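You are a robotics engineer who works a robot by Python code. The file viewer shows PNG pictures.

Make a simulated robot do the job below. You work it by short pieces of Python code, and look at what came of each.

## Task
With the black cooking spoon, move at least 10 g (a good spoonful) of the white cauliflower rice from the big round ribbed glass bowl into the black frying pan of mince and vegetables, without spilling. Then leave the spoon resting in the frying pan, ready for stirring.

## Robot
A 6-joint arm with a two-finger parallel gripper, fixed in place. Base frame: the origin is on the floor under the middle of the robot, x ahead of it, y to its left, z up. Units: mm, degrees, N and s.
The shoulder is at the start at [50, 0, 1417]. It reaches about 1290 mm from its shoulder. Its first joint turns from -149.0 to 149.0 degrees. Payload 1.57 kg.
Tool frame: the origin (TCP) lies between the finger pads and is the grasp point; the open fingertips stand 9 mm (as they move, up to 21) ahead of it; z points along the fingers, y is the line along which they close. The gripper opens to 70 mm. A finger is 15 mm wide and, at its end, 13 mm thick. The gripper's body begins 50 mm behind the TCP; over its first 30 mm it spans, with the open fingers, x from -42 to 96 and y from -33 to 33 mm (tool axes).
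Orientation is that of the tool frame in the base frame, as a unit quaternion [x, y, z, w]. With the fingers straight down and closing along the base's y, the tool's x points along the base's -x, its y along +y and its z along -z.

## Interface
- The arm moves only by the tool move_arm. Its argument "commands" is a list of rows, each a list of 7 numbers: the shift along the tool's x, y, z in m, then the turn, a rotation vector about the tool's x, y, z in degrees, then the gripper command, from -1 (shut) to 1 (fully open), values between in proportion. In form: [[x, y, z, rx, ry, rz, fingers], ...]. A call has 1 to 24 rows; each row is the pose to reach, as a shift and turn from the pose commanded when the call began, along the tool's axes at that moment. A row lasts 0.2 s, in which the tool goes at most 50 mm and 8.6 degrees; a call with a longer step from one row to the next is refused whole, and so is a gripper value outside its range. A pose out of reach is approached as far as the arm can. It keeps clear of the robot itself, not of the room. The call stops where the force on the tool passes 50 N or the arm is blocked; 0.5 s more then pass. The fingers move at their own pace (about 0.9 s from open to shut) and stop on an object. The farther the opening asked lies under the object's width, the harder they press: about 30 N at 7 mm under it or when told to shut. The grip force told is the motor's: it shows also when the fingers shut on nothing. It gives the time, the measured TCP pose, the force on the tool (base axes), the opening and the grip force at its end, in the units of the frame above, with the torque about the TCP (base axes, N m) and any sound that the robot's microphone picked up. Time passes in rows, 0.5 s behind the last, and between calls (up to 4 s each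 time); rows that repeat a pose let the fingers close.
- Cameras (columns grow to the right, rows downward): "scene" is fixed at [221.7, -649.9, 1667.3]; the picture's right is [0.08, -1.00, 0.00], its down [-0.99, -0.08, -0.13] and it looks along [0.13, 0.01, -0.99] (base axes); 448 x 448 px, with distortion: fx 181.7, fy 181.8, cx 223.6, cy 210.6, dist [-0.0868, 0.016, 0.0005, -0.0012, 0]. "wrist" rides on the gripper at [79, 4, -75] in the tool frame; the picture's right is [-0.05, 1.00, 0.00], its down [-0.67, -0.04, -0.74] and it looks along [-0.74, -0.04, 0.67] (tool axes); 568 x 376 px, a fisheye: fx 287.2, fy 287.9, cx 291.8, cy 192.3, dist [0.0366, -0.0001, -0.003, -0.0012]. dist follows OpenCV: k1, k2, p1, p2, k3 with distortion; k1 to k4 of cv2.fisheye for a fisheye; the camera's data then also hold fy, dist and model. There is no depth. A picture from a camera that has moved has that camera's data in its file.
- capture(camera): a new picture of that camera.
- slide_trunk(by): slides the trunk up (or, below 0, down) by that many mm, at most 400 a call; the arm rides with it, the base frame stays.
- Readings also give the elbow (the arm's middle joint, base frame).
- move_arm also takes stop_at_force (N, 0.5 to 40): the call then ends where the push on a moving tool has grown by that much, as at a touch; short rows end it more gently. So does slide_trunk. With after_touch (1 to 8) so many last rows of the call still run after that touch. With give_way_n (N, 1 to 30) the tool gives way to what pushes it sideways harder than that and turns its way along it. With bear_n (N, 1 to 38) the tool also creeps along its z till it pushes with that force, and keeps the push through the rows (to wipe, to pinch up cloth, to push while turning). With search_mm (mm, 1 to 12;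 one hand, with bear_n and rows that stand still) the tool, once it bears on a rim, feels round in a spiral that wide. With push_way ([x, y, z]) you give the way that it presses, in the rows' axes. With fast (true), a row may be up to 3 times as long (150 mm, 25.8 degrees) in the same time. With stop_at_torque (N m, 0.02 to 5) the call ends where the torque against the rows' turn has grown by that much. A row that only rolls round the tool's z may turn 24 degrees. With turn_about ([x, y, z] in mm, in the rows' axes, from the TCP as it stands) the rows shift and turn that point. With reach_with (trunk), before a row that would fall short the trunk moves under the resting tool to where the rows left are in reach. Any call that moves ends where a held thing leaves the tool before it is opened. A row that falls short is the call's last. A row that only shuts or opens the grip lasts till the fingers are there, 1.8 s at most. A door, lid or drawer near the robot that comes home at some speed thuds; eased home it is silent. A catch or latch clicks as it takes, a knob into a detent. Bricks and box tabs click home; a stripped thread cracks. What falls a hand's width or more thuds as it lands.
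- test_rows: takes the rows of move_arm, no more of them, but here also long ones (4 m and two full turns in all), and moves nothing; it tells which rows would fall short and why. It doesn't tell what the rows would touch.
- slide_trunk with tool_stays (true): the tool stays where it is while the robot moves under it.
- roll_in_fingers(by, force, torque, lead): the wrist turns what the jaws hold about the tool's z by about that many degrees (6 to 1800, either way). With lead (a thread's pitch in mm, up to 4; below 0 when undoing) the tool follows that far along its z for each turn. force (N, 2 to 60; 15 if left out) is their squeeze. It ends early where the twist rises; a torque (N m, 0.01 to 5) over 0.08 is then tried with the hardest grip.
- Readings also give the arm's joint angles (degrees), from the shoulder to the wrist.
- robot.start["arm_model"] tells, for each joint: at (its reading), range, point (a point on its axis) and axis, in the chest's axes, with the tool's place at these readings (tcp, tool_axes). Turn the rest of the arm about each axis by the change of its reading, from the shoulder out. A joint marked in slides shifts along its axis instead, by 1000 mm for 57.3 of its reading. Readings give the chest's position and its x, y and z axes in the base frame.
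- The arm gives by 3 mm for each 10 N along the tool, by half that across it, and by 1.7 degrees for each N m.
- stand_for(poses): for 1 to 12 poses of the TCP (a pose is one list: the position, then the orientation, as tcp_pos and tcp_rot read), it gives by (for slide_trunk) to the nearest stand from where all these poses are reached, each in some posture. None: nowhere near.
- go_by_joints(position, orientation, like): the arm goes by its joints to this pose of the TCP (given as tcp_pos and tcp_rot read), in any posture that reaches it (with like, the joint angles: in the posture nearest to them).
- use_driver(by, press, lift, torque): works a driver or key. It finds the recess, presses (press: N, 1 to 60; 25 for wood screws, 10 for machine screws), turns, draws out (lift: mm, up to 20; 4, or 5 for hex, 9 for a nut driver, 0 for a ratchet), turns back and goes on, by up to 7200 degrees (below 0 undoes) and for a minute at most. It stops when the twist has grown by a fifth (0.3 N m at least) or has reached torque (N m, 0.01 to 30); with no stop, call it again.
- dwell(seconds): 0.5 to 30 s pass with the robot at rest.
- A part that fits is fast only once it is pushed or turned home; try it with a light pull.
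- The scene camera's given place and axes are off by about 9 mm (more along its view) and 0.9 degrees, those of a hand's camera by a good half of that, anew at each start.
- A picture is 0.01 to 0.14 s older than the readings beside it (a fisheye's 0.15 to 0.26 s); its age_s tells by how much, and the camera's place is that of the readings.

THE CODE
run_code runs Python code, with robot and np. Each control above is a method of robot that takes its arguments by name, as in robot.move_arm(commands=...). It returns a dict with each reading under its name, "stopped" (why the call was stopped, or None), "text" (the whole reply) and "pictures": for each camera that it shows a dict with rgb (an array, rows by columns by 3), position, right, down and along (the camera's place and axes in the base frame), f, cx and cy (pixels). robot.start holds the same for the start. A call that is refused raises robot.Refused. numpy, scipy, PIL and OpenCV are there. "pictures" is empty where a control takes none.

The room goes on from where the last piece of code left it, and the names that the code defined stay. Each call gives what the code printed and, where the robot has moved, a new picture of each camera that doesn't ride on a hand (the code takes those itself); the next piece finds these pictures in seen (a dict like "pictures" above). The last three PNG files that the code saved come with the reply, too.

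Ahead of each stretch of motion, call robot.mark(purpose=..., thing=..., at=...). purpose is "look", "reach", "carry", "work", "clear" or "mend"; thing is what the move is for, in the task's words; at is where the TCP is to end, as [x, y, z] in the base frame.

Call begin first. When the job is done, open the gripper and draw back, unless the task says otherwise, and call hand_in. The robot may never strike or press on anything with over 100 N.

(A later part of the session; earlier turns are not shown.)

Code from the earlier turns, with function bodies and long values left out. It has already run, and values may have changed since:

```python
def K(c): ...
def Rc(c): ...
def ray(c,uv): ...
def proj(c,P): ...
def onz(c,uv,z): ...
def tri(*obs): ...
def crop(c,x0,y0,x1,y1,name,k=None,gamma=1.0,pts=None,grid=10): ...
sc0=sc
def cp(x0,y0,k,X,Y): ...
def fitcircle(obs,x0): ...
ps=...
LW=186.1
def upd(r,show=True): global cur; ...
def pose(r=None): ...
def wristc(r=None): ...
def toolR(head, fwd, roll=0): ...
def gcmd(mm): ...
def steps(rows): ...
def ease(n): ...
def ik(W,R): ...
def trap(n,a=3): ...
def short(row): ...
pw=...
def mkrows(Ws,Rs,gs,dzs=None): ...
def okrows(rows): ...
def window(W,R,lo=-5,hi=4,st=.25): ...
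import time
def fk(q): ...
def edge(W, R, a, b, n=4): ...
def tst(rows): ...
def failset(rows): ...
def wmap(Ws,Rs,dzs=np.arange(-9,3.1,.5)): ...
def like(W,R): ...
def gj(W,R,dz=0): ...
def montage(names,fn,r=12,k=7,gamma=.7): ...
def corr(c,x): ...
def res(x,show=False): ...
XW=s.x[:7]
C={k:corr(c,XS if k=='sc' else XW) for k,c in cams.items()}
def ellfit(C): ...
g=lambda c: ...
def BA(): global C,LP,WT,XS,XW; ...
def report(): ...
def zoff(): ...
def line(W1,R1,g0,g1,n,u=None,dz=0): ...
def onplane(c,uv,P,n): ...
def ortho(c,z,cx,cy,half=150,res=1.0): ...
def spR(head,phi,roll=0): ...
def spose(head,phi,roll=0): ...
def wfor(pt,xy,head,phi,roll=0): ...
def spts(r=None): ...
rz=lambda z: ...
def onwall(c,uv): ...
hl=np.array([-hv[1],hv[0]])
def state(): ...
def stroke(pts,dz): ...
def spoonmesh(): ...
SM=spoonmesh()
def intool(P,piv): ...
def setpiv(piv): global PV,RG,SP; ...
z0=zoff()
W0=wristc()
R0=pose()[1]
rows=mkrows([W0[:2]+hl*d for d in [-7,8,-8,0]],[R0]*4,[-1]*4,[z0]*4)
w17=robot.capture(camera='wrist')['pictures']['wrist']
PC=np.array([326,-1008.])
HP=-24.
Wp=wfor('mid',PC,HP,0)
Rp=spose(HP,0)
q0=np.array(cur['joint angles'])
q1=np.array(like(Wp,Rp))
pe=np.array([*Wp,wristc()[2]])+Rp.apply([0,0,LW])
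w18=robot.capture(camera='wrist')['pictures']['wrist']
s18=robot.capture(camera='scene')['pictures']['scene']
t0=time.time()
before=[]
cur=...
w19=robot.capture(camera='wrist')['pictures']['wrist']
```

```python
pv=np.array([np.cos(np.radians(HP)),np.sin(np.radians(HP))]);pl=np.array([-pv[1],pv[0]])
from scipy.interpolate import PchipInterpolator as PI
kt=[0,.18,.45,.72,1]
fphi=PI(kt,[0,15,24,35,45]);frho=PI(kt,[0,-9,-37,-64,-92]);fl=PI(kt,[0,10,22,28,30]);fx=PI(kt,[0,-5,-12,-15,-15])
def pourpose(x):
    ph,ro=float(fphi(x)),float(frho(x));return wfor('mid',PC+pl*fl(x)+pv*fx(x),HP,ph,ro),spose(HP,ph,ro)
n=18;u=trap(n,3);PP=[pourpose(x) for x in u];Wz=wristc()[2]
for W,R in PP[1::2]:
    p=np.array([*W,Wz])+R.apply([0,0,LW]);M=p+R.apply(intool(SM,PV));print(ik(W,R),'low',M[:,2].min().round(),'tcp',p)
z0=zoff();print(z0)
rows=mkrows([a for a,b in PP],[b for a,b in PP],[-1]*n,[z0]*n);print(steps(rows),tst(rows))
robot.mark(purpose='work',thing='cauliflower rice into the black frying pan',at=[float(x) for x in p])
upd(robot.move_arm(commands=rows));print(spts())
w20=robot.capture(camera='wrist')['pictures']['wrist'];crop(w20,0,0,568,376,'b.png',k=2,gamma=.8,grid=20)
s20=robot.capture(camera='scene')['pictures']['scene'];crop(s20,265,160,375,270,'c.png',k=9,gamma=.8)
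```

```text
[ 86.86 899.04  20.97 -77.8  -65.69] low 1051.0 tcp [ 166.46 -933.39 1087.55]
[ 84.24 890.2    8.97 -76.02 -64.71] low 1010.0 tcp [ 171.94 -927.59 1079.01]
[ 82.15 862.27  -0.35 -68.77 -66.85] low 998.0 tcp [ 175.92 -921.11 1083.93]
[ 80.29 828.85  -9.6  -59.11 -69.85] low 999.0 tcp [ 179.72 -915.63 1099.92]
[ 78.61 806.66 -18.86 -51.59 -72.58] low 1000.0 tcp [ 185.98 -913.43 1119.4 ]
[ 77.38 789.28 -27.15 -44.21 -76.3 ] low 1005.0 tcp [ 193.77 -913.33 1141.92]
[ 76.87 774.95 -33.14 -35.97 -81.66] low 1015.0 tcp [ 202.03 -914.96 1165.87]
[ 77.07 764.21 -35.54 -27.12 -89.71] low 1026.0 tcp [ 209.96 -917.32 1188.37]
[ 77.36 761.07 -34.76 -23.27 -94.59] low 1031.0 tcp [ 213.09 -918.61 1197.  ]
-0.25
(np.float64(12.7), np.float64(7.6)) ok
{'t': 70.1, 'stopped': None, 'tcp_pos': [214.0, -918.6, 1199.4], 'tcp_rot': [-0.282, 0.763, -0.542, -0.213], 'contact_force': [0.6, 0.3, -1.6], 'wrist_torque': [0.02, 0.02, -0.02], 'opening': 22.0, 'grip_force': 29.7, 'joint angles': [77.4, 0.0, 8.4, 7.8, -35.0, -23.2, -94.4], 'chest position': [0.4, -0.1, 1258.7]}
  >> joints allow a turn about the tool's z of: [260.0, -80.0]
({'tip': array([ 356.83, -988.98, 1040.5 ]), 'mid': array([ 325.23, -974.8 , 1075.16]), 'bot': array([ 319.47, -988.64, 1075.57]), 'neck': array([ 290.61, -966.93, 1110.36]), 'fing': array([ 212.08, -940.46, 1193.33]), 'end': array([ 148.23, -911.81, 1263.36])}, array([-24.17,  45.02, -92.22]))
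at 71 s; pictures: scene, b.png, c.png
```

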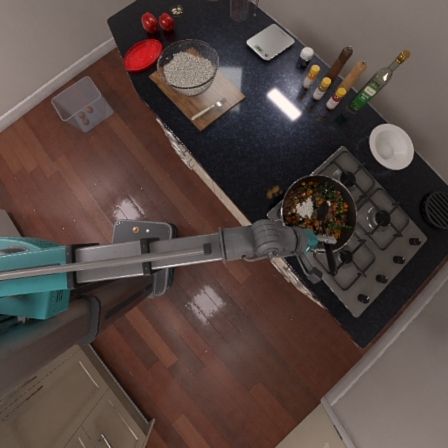

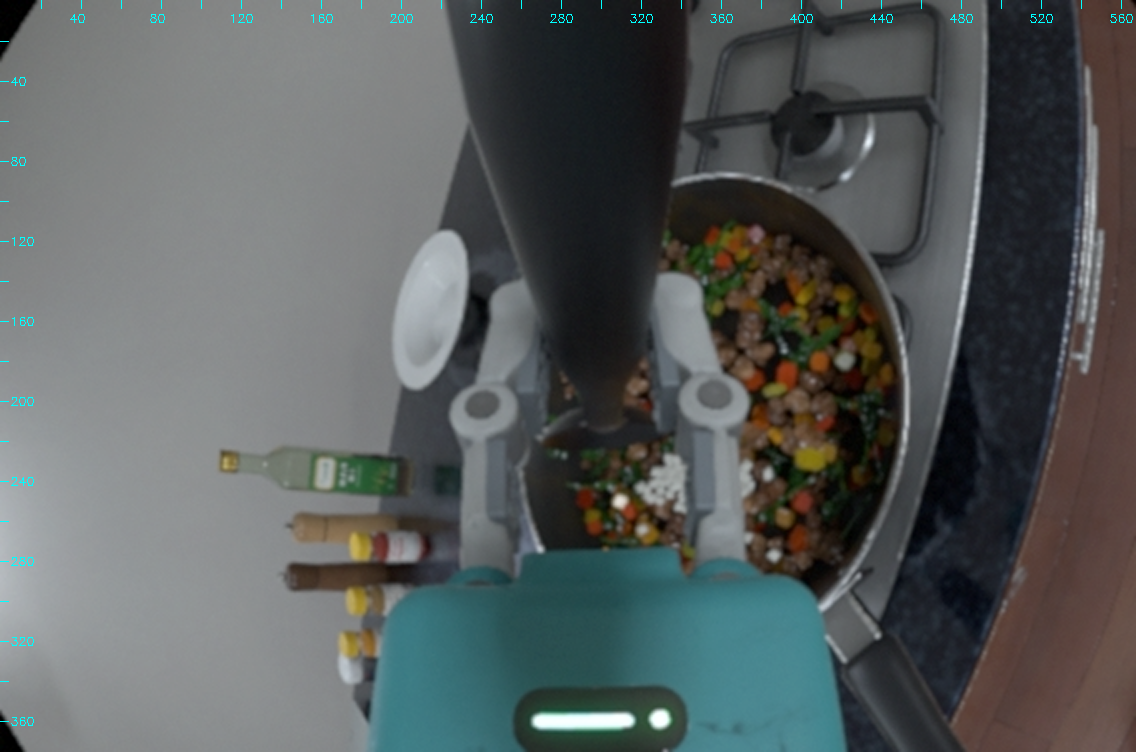

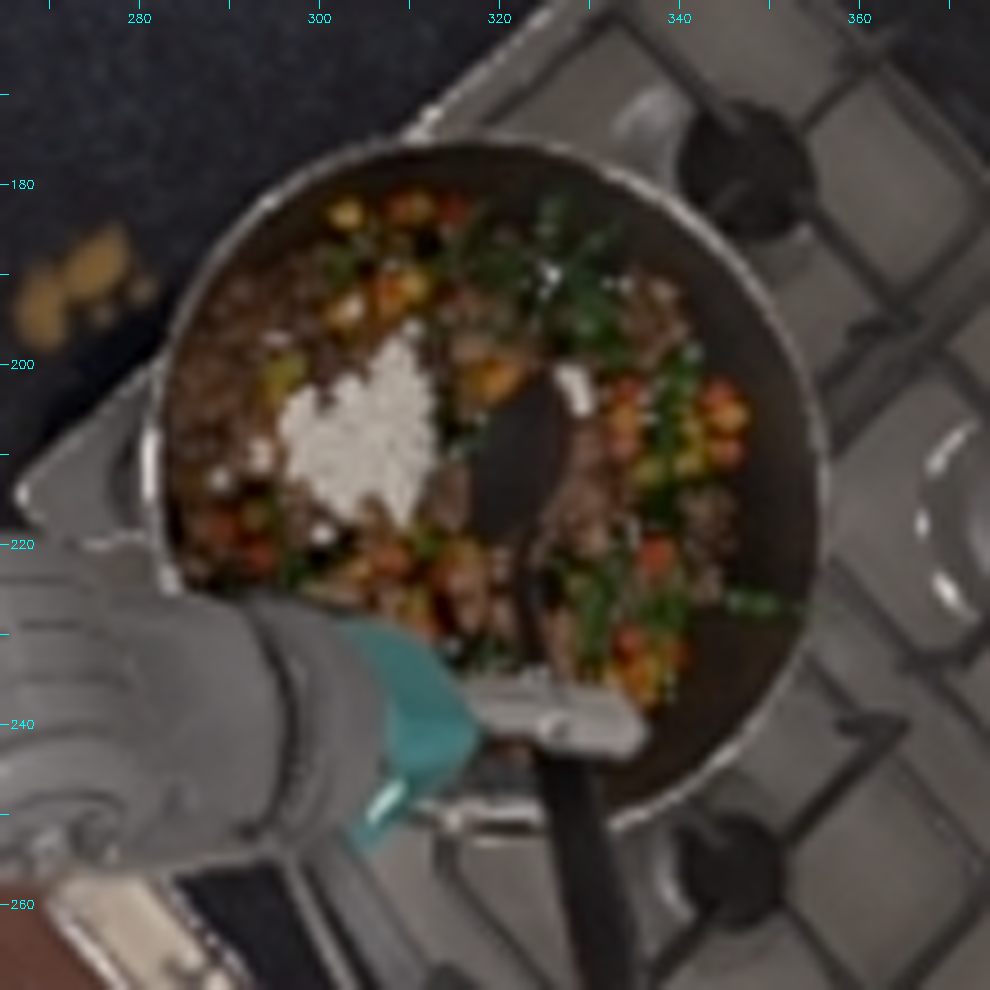

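```python
C['w20']=corr(w20,XW);C['w18']=corr(w18,XW)
p20=[(337,91),(360,87),(385,90),(405,99),(425,118),(442,148),(452,182),(453,215),(447,248),(434,276),(414,300),(262,240),(266,262)]
p18=[(232,68),(200,81),(175,98),(160,120),(160,143),(180,163),(210,175),(235,180),(345,60),(380,66),(415,81),(440,104),(445,125),(430,147),(400,164),(365,174)]
print('pan',fitcircle([(C['sc'],ps),(C['w18'],p18),(C['w20'],p20)],[340,-1018,980,150]))
for nm,a,b in [('red',cp(265,160,9,655,557),(361.5,129.5)),('yel',cp(260,115,7,273,790),(405,229.5)),('red2',cp(265,160,9,257,555),(401,250.5)),('grain',cp(265,160,9,323,533),(383.5,237)),('grain2',cp(265,160,9,222,480),(386.5,277))]:
    P,e=tri((C['sc'],a),(C['w20'],b));print(nm,P,e,(P[:2]-PC)@pv,(P[:2]-PC)@pl)
for a in [(280,440),(435,420),(400,335),(400,525)]:
    P=onz(C['sc'],cp(265,160,9,*a),968);print('pile',(P[:2]-PC)@pv,(P[:2]-PC)@pl)
kt=[0,.33,.66,1]
gphi=PI(kt,[45,33,22,14]);grho=PI(kt,[-92,-61,-30,0]);gl=PI(kt,[30,17,4,-8]);gx=PI(kt,[-15,4,24,43])
def backpose(x):
    ph,ro=float(gphi(x)),float(grho(x));H=HP-2*x;return wfor('mid',PC+pl*gl(x)+pv*gx(x),H,ph,ro),spose(H,ph,ro)
n=16;u=trap(n,3);PP=[backpose(x) for x in u];Wz=wristc()[2]
for W,R in PP[1::2]:
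    p=np.array([*W,Wz])+R.apply([0,0,LW]);M=p+R.apply(intool(SM,PV));print(ik(W,R),'low',M[:,2].min().round(),'tcp',p)
z0=zoff();print(z0)
rows=mkrows([a for a,b in PP],[b for a,b in PP],[-1]*n,[z0]*n);print(steps(rows),tst(rows))
robot.mark(purpose='carry',thing='black cooking spoon',at=[float(p[0]),float(p[1]),float(p[2]-54)])
upd(robot.move_arm(commands=rows));print(spts())
w21=robot.capture(camera='wrist')['pictures']['wrist'];crop(w21,0,0,568,376,'b.png',k=2,gamma=.8,grid=20)
s21=robot.capture(camera='scene')['pictures']['scene'];crop(s21,265,160,375,270,'c.png',k=9,gamma=.8)
after=[]
for i in range(4):
    r=robot.dwell(seconds=2.5);cur=r
    print({k:r[k] for k in r if 'force' in k or 'torque' in k});after.append(r)
```

```text
pan (array([  326.  , -1007.01,  1011.62,   150.23]), np.float64(1.2756825015280662))
red [  317.98 -1204.01   821.41] [4.7, 4.7] 72.40174824962102 -182.3292968465545
yel [ 267.07 -940.48  978.02] [2.4, 2.4] -81.29871631016044 37.7135226786697
red2 [ 292.38 -926.76  954.92] [2.6, 2.6] -63.75556378192845 60.54618236184176
grain [ 302.56 -951.25  965.71] [1.2, 1.2] -44.494122466856595 42.31476238723445
grain2 [ 324.19 -907.03  957.73] [1.0, 1.0] -42.72737862325558 91.50662509324465
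pile -17.57617967822223 79.32274604976921
pile 25.0451937939857 19.67539363532729
pile 52.820884864018495 50.35634598153887
pile -25.969203442980206 14.233072537091559
[ 76.99 767.5  -35.79 -27.35 -88.77] low 1029.0 tcp [ 211.31 -920.11 1190.03]
[ 76.57 786.83 -33.14 -36.86 -79.49] low 1019.0 tcp [ 207.92 -924.31 1165.9 ]
[ 76.85 810.91 -26.56 -45.86 -73.45] low 1008.0 tcp [ 205.74 -929.44 1139.92]
[ 77.82 838.24 -17.82 -54.25 -69.11] low 1002.0 tcp [ 204.66 -935.4  1115.6 ]
[ 79.22 868.09  -8.36 -62.38 -65.72] low 1000.0 tcp [ 204.97 -942.01 1096.24]
[ 80.78 899.55   0.8  -70.49 -62.62] low 1003.0 tcp [ 206.48 -948.89 1083.98]
[ 82.34 931.07   9.46 -78.43 -59.38] low 1010.0 tcp [ 208.75 -955.75 1079.54]
[ 82.96 944.19  12.92 -81.73 -57.9 ] low 1014.0 tcp [ 209.9  -958.6  1079.87]
-0.25
(np.float64(13.3), np.float64(7.5)) ok
{'t': 75.6, 'stopped': None, 'tcp_pos': [209.4, -959.1, 1078.9], 'tcp_rot': [0.225, 0.965, -0.03, 0.129], 'contact_force': [-0.3, 0.8, -0.6], 'wrist_torque': [0.01, 0.04, -0.02], 'opening': 22.0, 'grip_force': 29.5, 'joint angles': [83.0, 0.0, 13.6, 13.0, 12.9, -81.7, -57.8], 'chest position': [0.3, -0.2, 1258.3]}
  >> joints allow a turn about the tool's z of: [230.0, -110.0]
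({'tip': array([  403.79, -1054.94,  1018.64]), 'mid': array([  361.16, -1033.92,  1030.56]), 'bot': array([  357.89, -1032.31,  1016.01]), 'neck': array([  316.57, -1011.94,  1035.81]), 'fing': array([ 213.04, -960.89, 1056.5 ]), 'end': array([ 126.91, -918.42, 1080.57])}, array([-26.25,  14.07,   0.01]))
{'contact_force': [0.0, 0.4, 0.4], 'mean force': [-0.09, 0.05, -0.57], 'wrist_torque': [0.03, -0.02, 0.02], 'grip_force': 30.3}
{'contact_force': [-0.3, 0.0, -0.2], 'mean force': [0.01, 0.03, -0.62], 'wrist_torque': [0.02, 0.03, -0.01], 'grip_force': 30.1}
{'contact_force': [0.1, -0.3, -1.5], 'mean force': [0.2, -0.15, -0.81], 'wrist_torque': [0.02, 0.03, 0.0], 'grip_force': 29.0}
{'contact_force': [0.3, 0.5, -0.3], 'mean force': [0.19, -0.12, -0.65], 'wrist_torque': [-0.01, 0.01, -0.03], 'grip_force': 30.0}
at 86 s; pictures: scene, b.png, c.png
```

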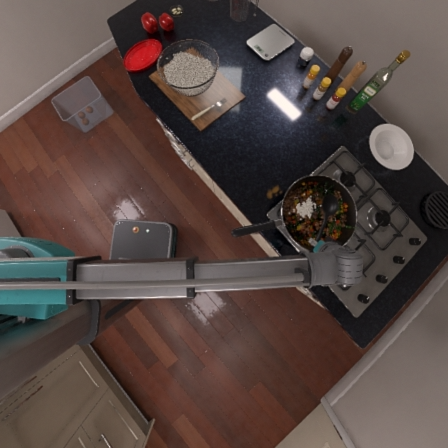

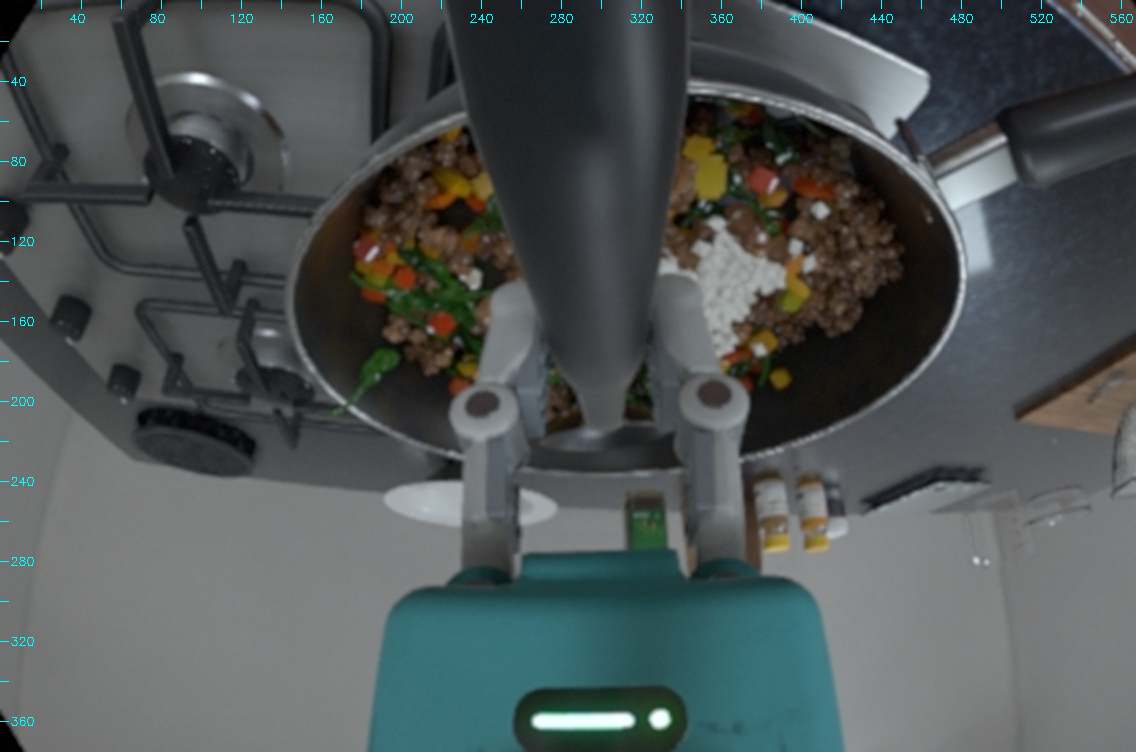

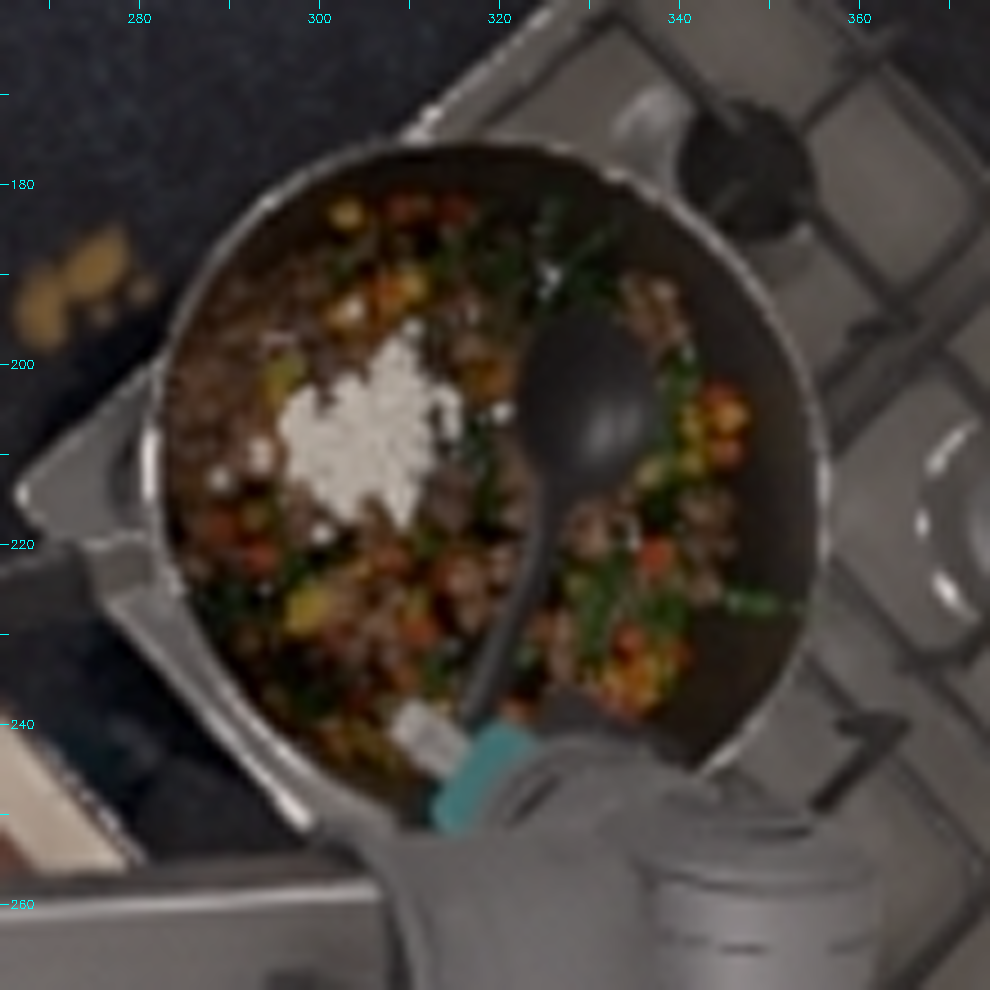

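```python
robot.mark(purpose='carry',thing='black cooking spoon',at=[209,-959,1027])
upd(robot.slide_trunk(by=-53,stop_at_force=2));print(spts())
w22=robot.capture(camera='wrist')['pictures']['wrist'];crop(w22,0,0,568,376,'b.png',k=2,gamma=.7,grid=20)
s22=robot.capture(camera='scene')['pictures']['scene'];crop(s22,265,160,375,280,'c.png',k=8,gamma=.8)
```

```text
{'t': 89.4, 'stopped': None, 'tcp_pos': [207.3, -958.7, 1026.3], 'tcp_rot': [0.224, 0.965, -0.032, 0.132], 'contact_force': [0.3, 0.0, 0.8], 'wrist_torque': [-0.06, -0.21, -0.01], 'opening': 22.0, 'grip_force': 29.8, 'joint angles': [83.1, 0.0, 13.5, 13.0, 13.2, -81.4, -58.0], 'chest position': [-0.0, 0.4, 1205.6]}
({'tip': array([  402.13, -1054.56,   967.51]), 'mid': array([  359.41, -1033.54,   979.1 ]), 'bot': array([  356.21, -1032.01,   964.53]), 'neck': array([  314.76, -1011.6 ,   984.01]), 'fing': array([ 211.05, -960.61, 1003.93]), 'end': array([ 124.74, -918.15, 1027.35])}, array([-26.19,  13.69,  -0.15]))
at 90 s; pictures: scene, b.png, c.png
```

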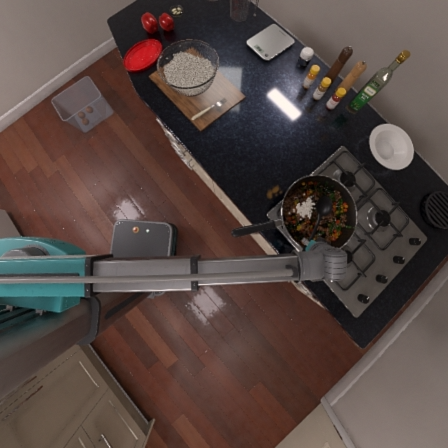

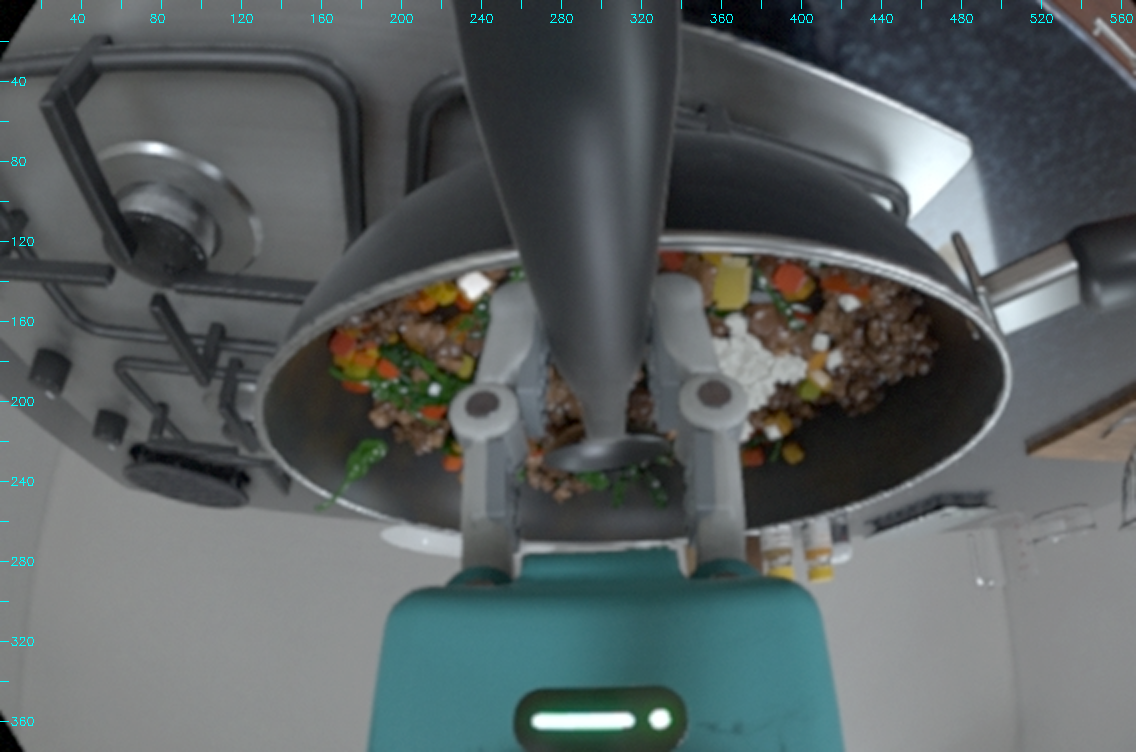

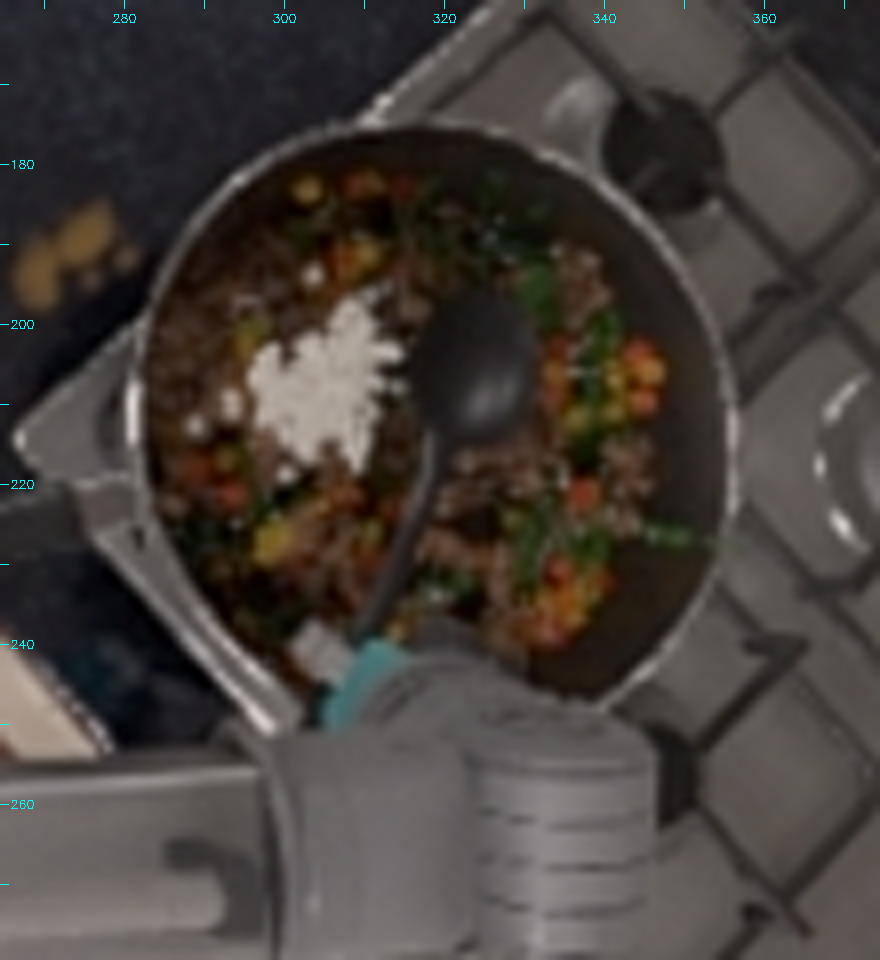

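```python
robot.mark(purpose='clear',thing='black cooking spoon',at=[207,-959,1186])
upd(robot.move_arm(commands=[[0,0,0,0,0,0,gcmd(32)],[0,0,0,0,0,0,1]]))
w23=robot.capture(camera='wrist')['pictures']['wrist'];crop(w23,0,0,568,376,'b.png',k=2,gamma=.7,grid=20)
s23=robot.capture(camera='scene')['pictures']['scene'];crop(s23,265,160,375,280,'c.png',k=8,gamma=.8)
```

```text
{'t': 91.3, 'stopped': None, 'tcp_pos': [207.3, -958.9, 1025.8], 'tcp_rot': [0.223, 0.966, -0.029, 0.129], 'contact_force': [-0.1, -0.1, 0.0], 'wrist_torque': [-0.03, 0.0, 0.01], 'opening': 69.6, 'grip_force': 0.1, 'joint angles': [83.0, 0.0, 13.6, 13.0, 12.7, -81.9, -57.8], 'chest position': [-0.0, 0.3, 1205.7]}
  >> mean force: [-0.27, -0.02, 0.16]
  >> joints allow a turn about the tool's z of: [230.0, -110.0]
at 92 s; pictures: scene, b.png, c.png
```

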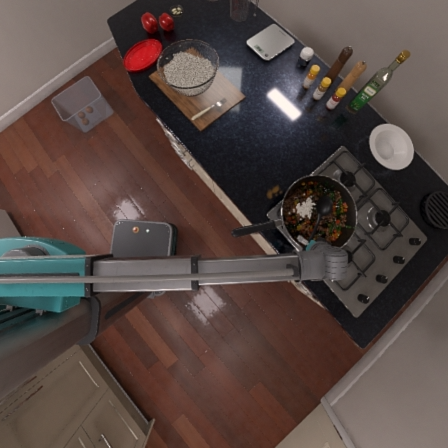

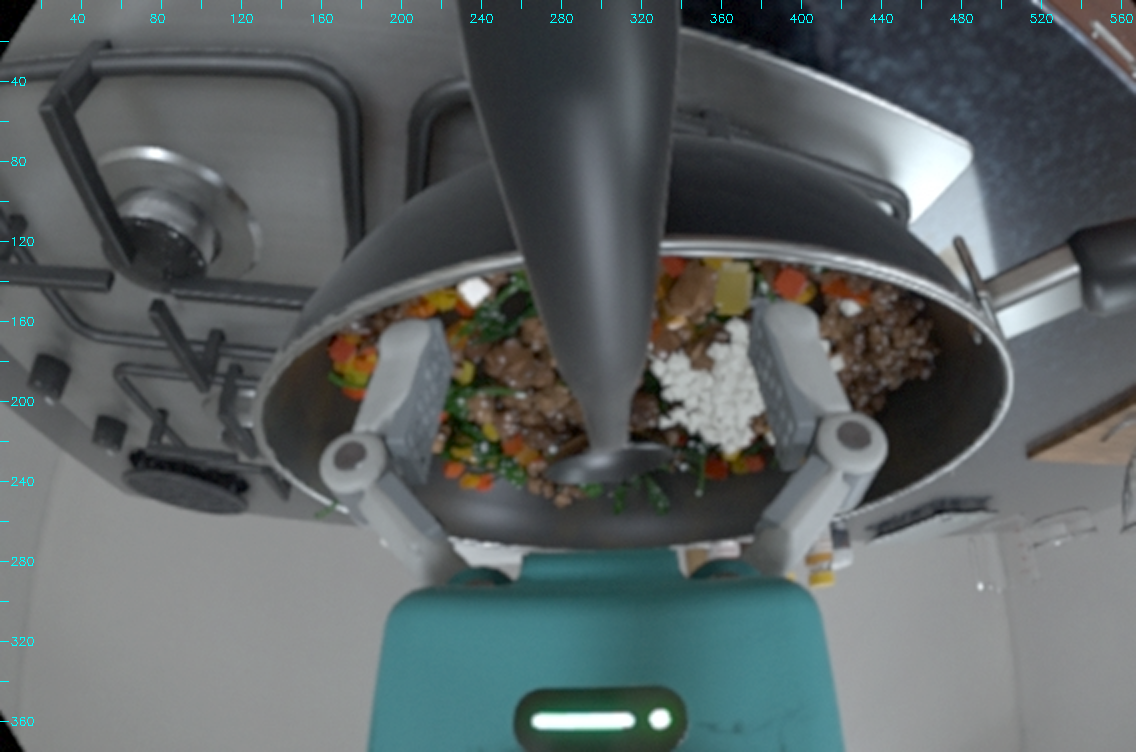

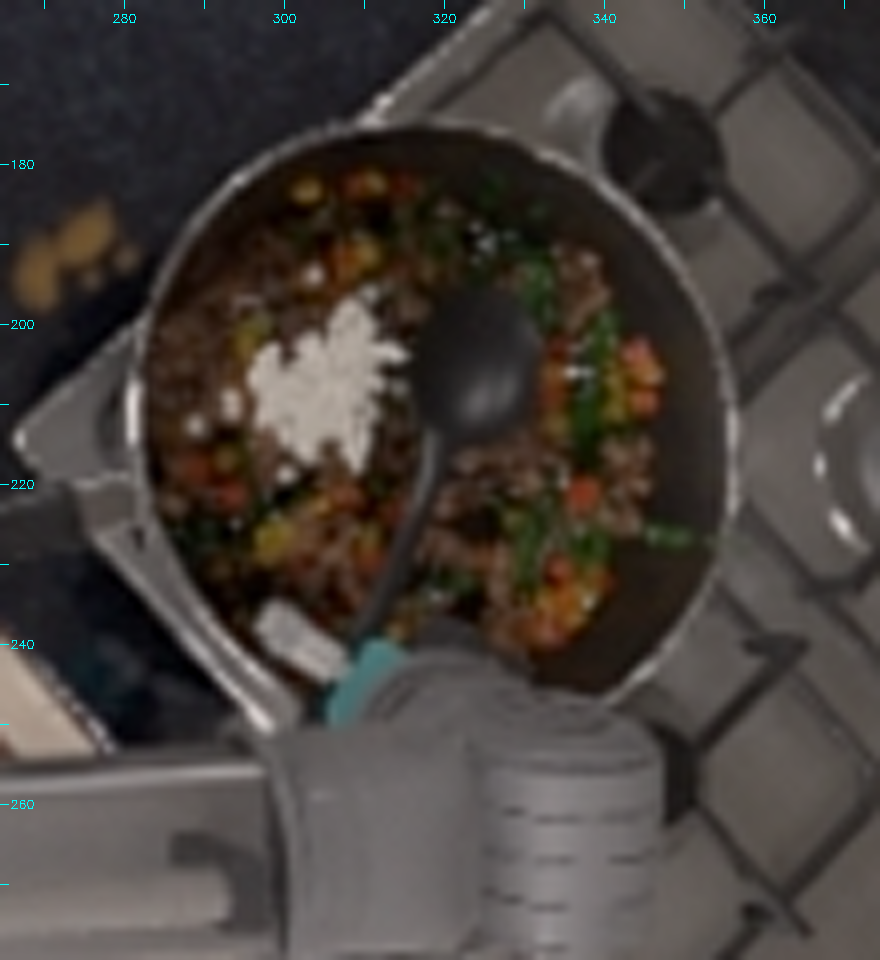

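```python
robot.mark(purpose='clear',thing='black cooking spoon',at=[207,-959,1206])
upd(robot.slide_trunk(by=180))
w24=robot.capture(camera='wrist')['pictures']['wrist'];crop(w24,0,0,568,376,'b.png',k=2,gamma=.7,grid=20)
ss=[robot.capture(camera='scene')['pictures']['scene'] for i in range(4)]
s24=dict(ss[0]);s24['rgb']=np.mean([x['rgb'] for x in ss],axis=0).astype(np.uint8)
crop(s24,140,20,400,300,'a.png',k=4,gamma=.8)
a=sc0['rgb'].astype(float);b=s24['rgb'].astype(float);gain=np.median(a[20:200,200:400]/np.maximum(b[20:200,200:400],1))
d=dict(s24);d['rgb']=np.clip(128+2*(b*gain-a),0,255).astype(np.uint8);crop(d,140,20,400,300,'c.png',k=4)
```

```text
{'t': 94.4, 'stopped': None, 'tcp_pos': [209.0, -959.2, 1206.6], 'tcp_rot': [0.224, 0.966, -0.03, 0.129], 'contact_force': [-0.1, 0.6, -0.7], 'wrist_torque': [0.02, -0.01, 0.0], 'opening': 69.6, 'grip_force': 0.0, 'joint angles': [83.0, 0.0, 13.6, 13.0, 12.7, -81.9, -57.7], 'chest position': [-0.0, -0.7, 1385.9]}
at 95 s; pictures: scene, b.png, a.png, c.png
```

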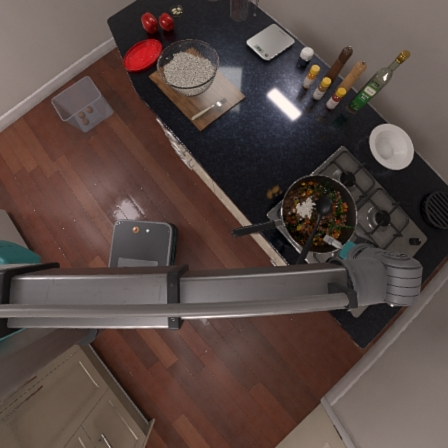

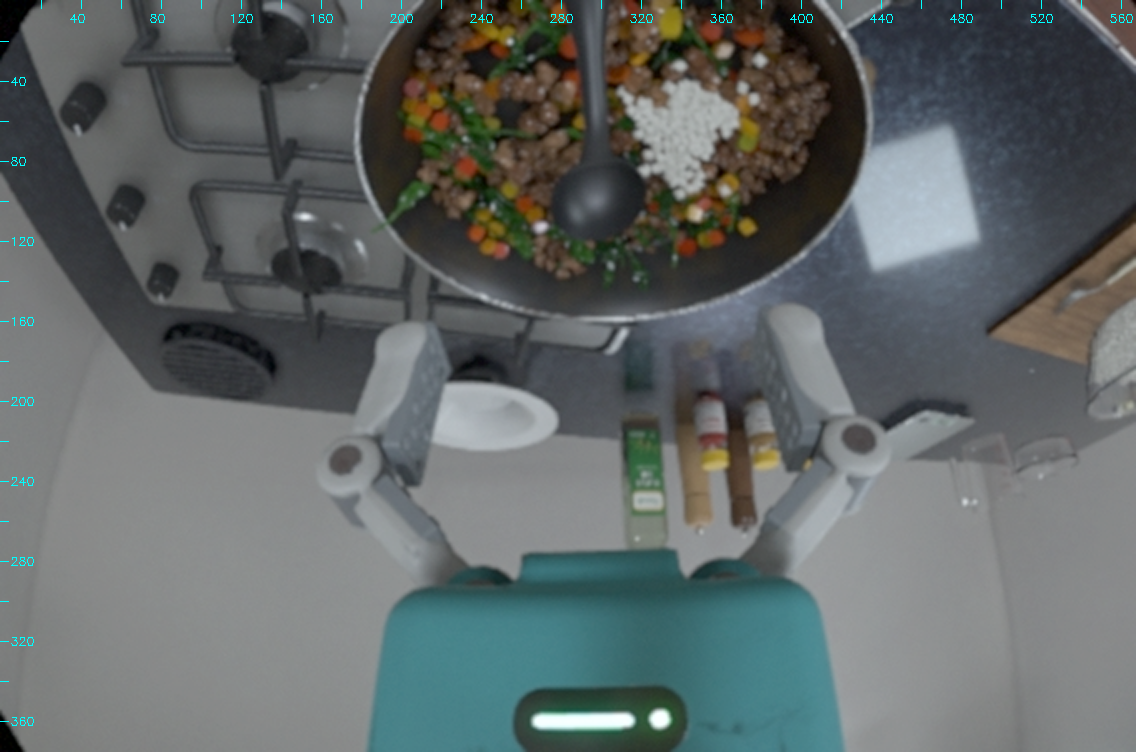

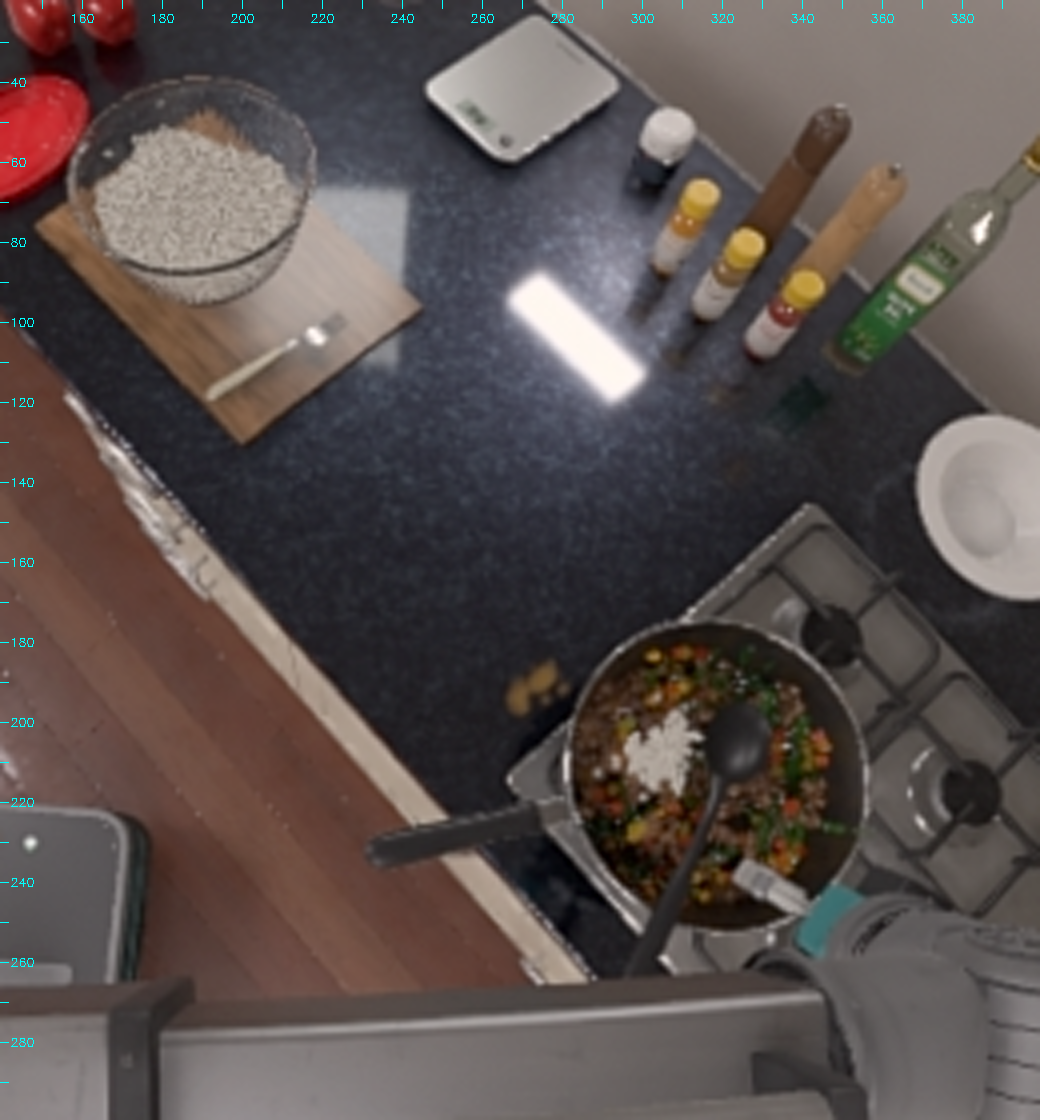

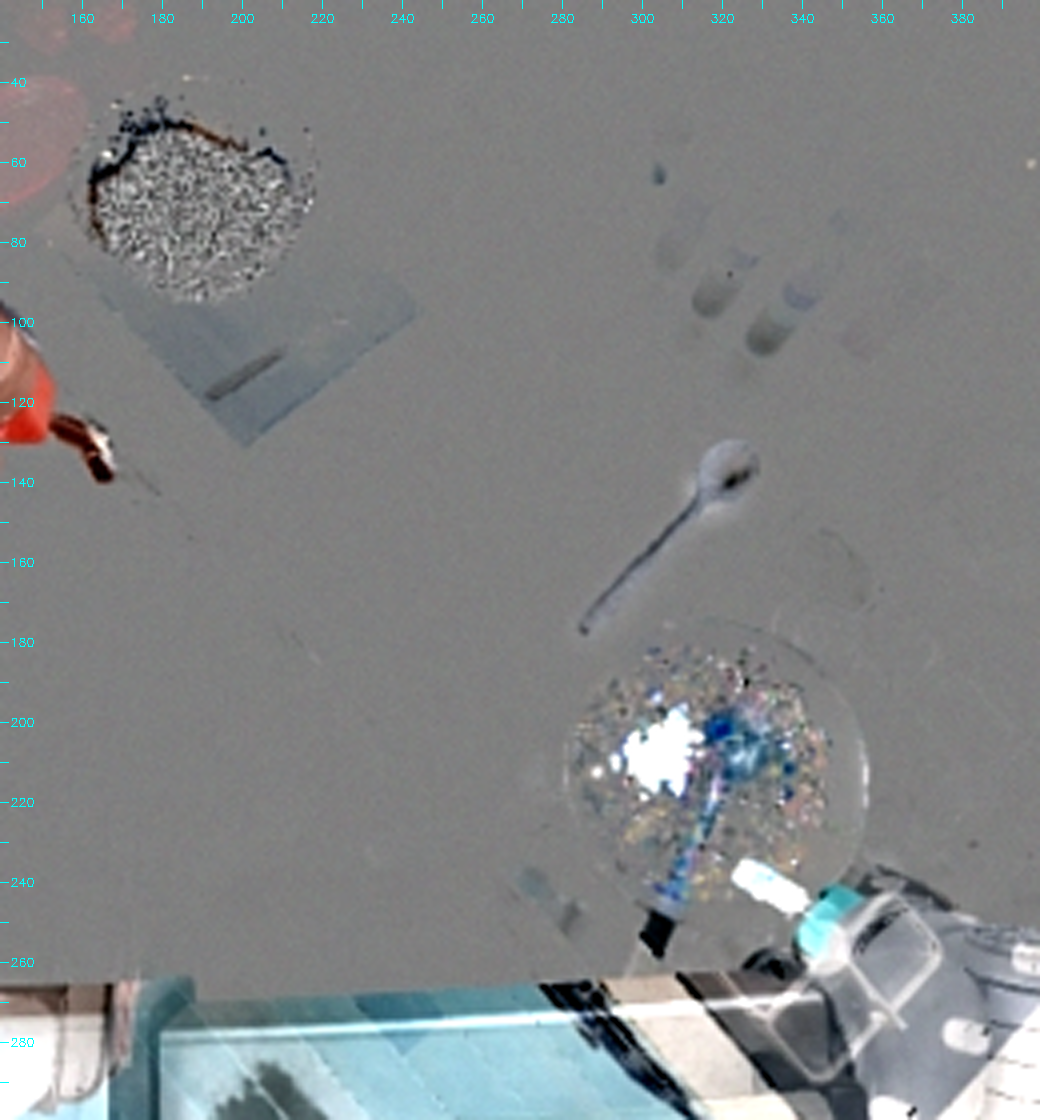

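Request:
hand_in()

```text
Handed in.
```

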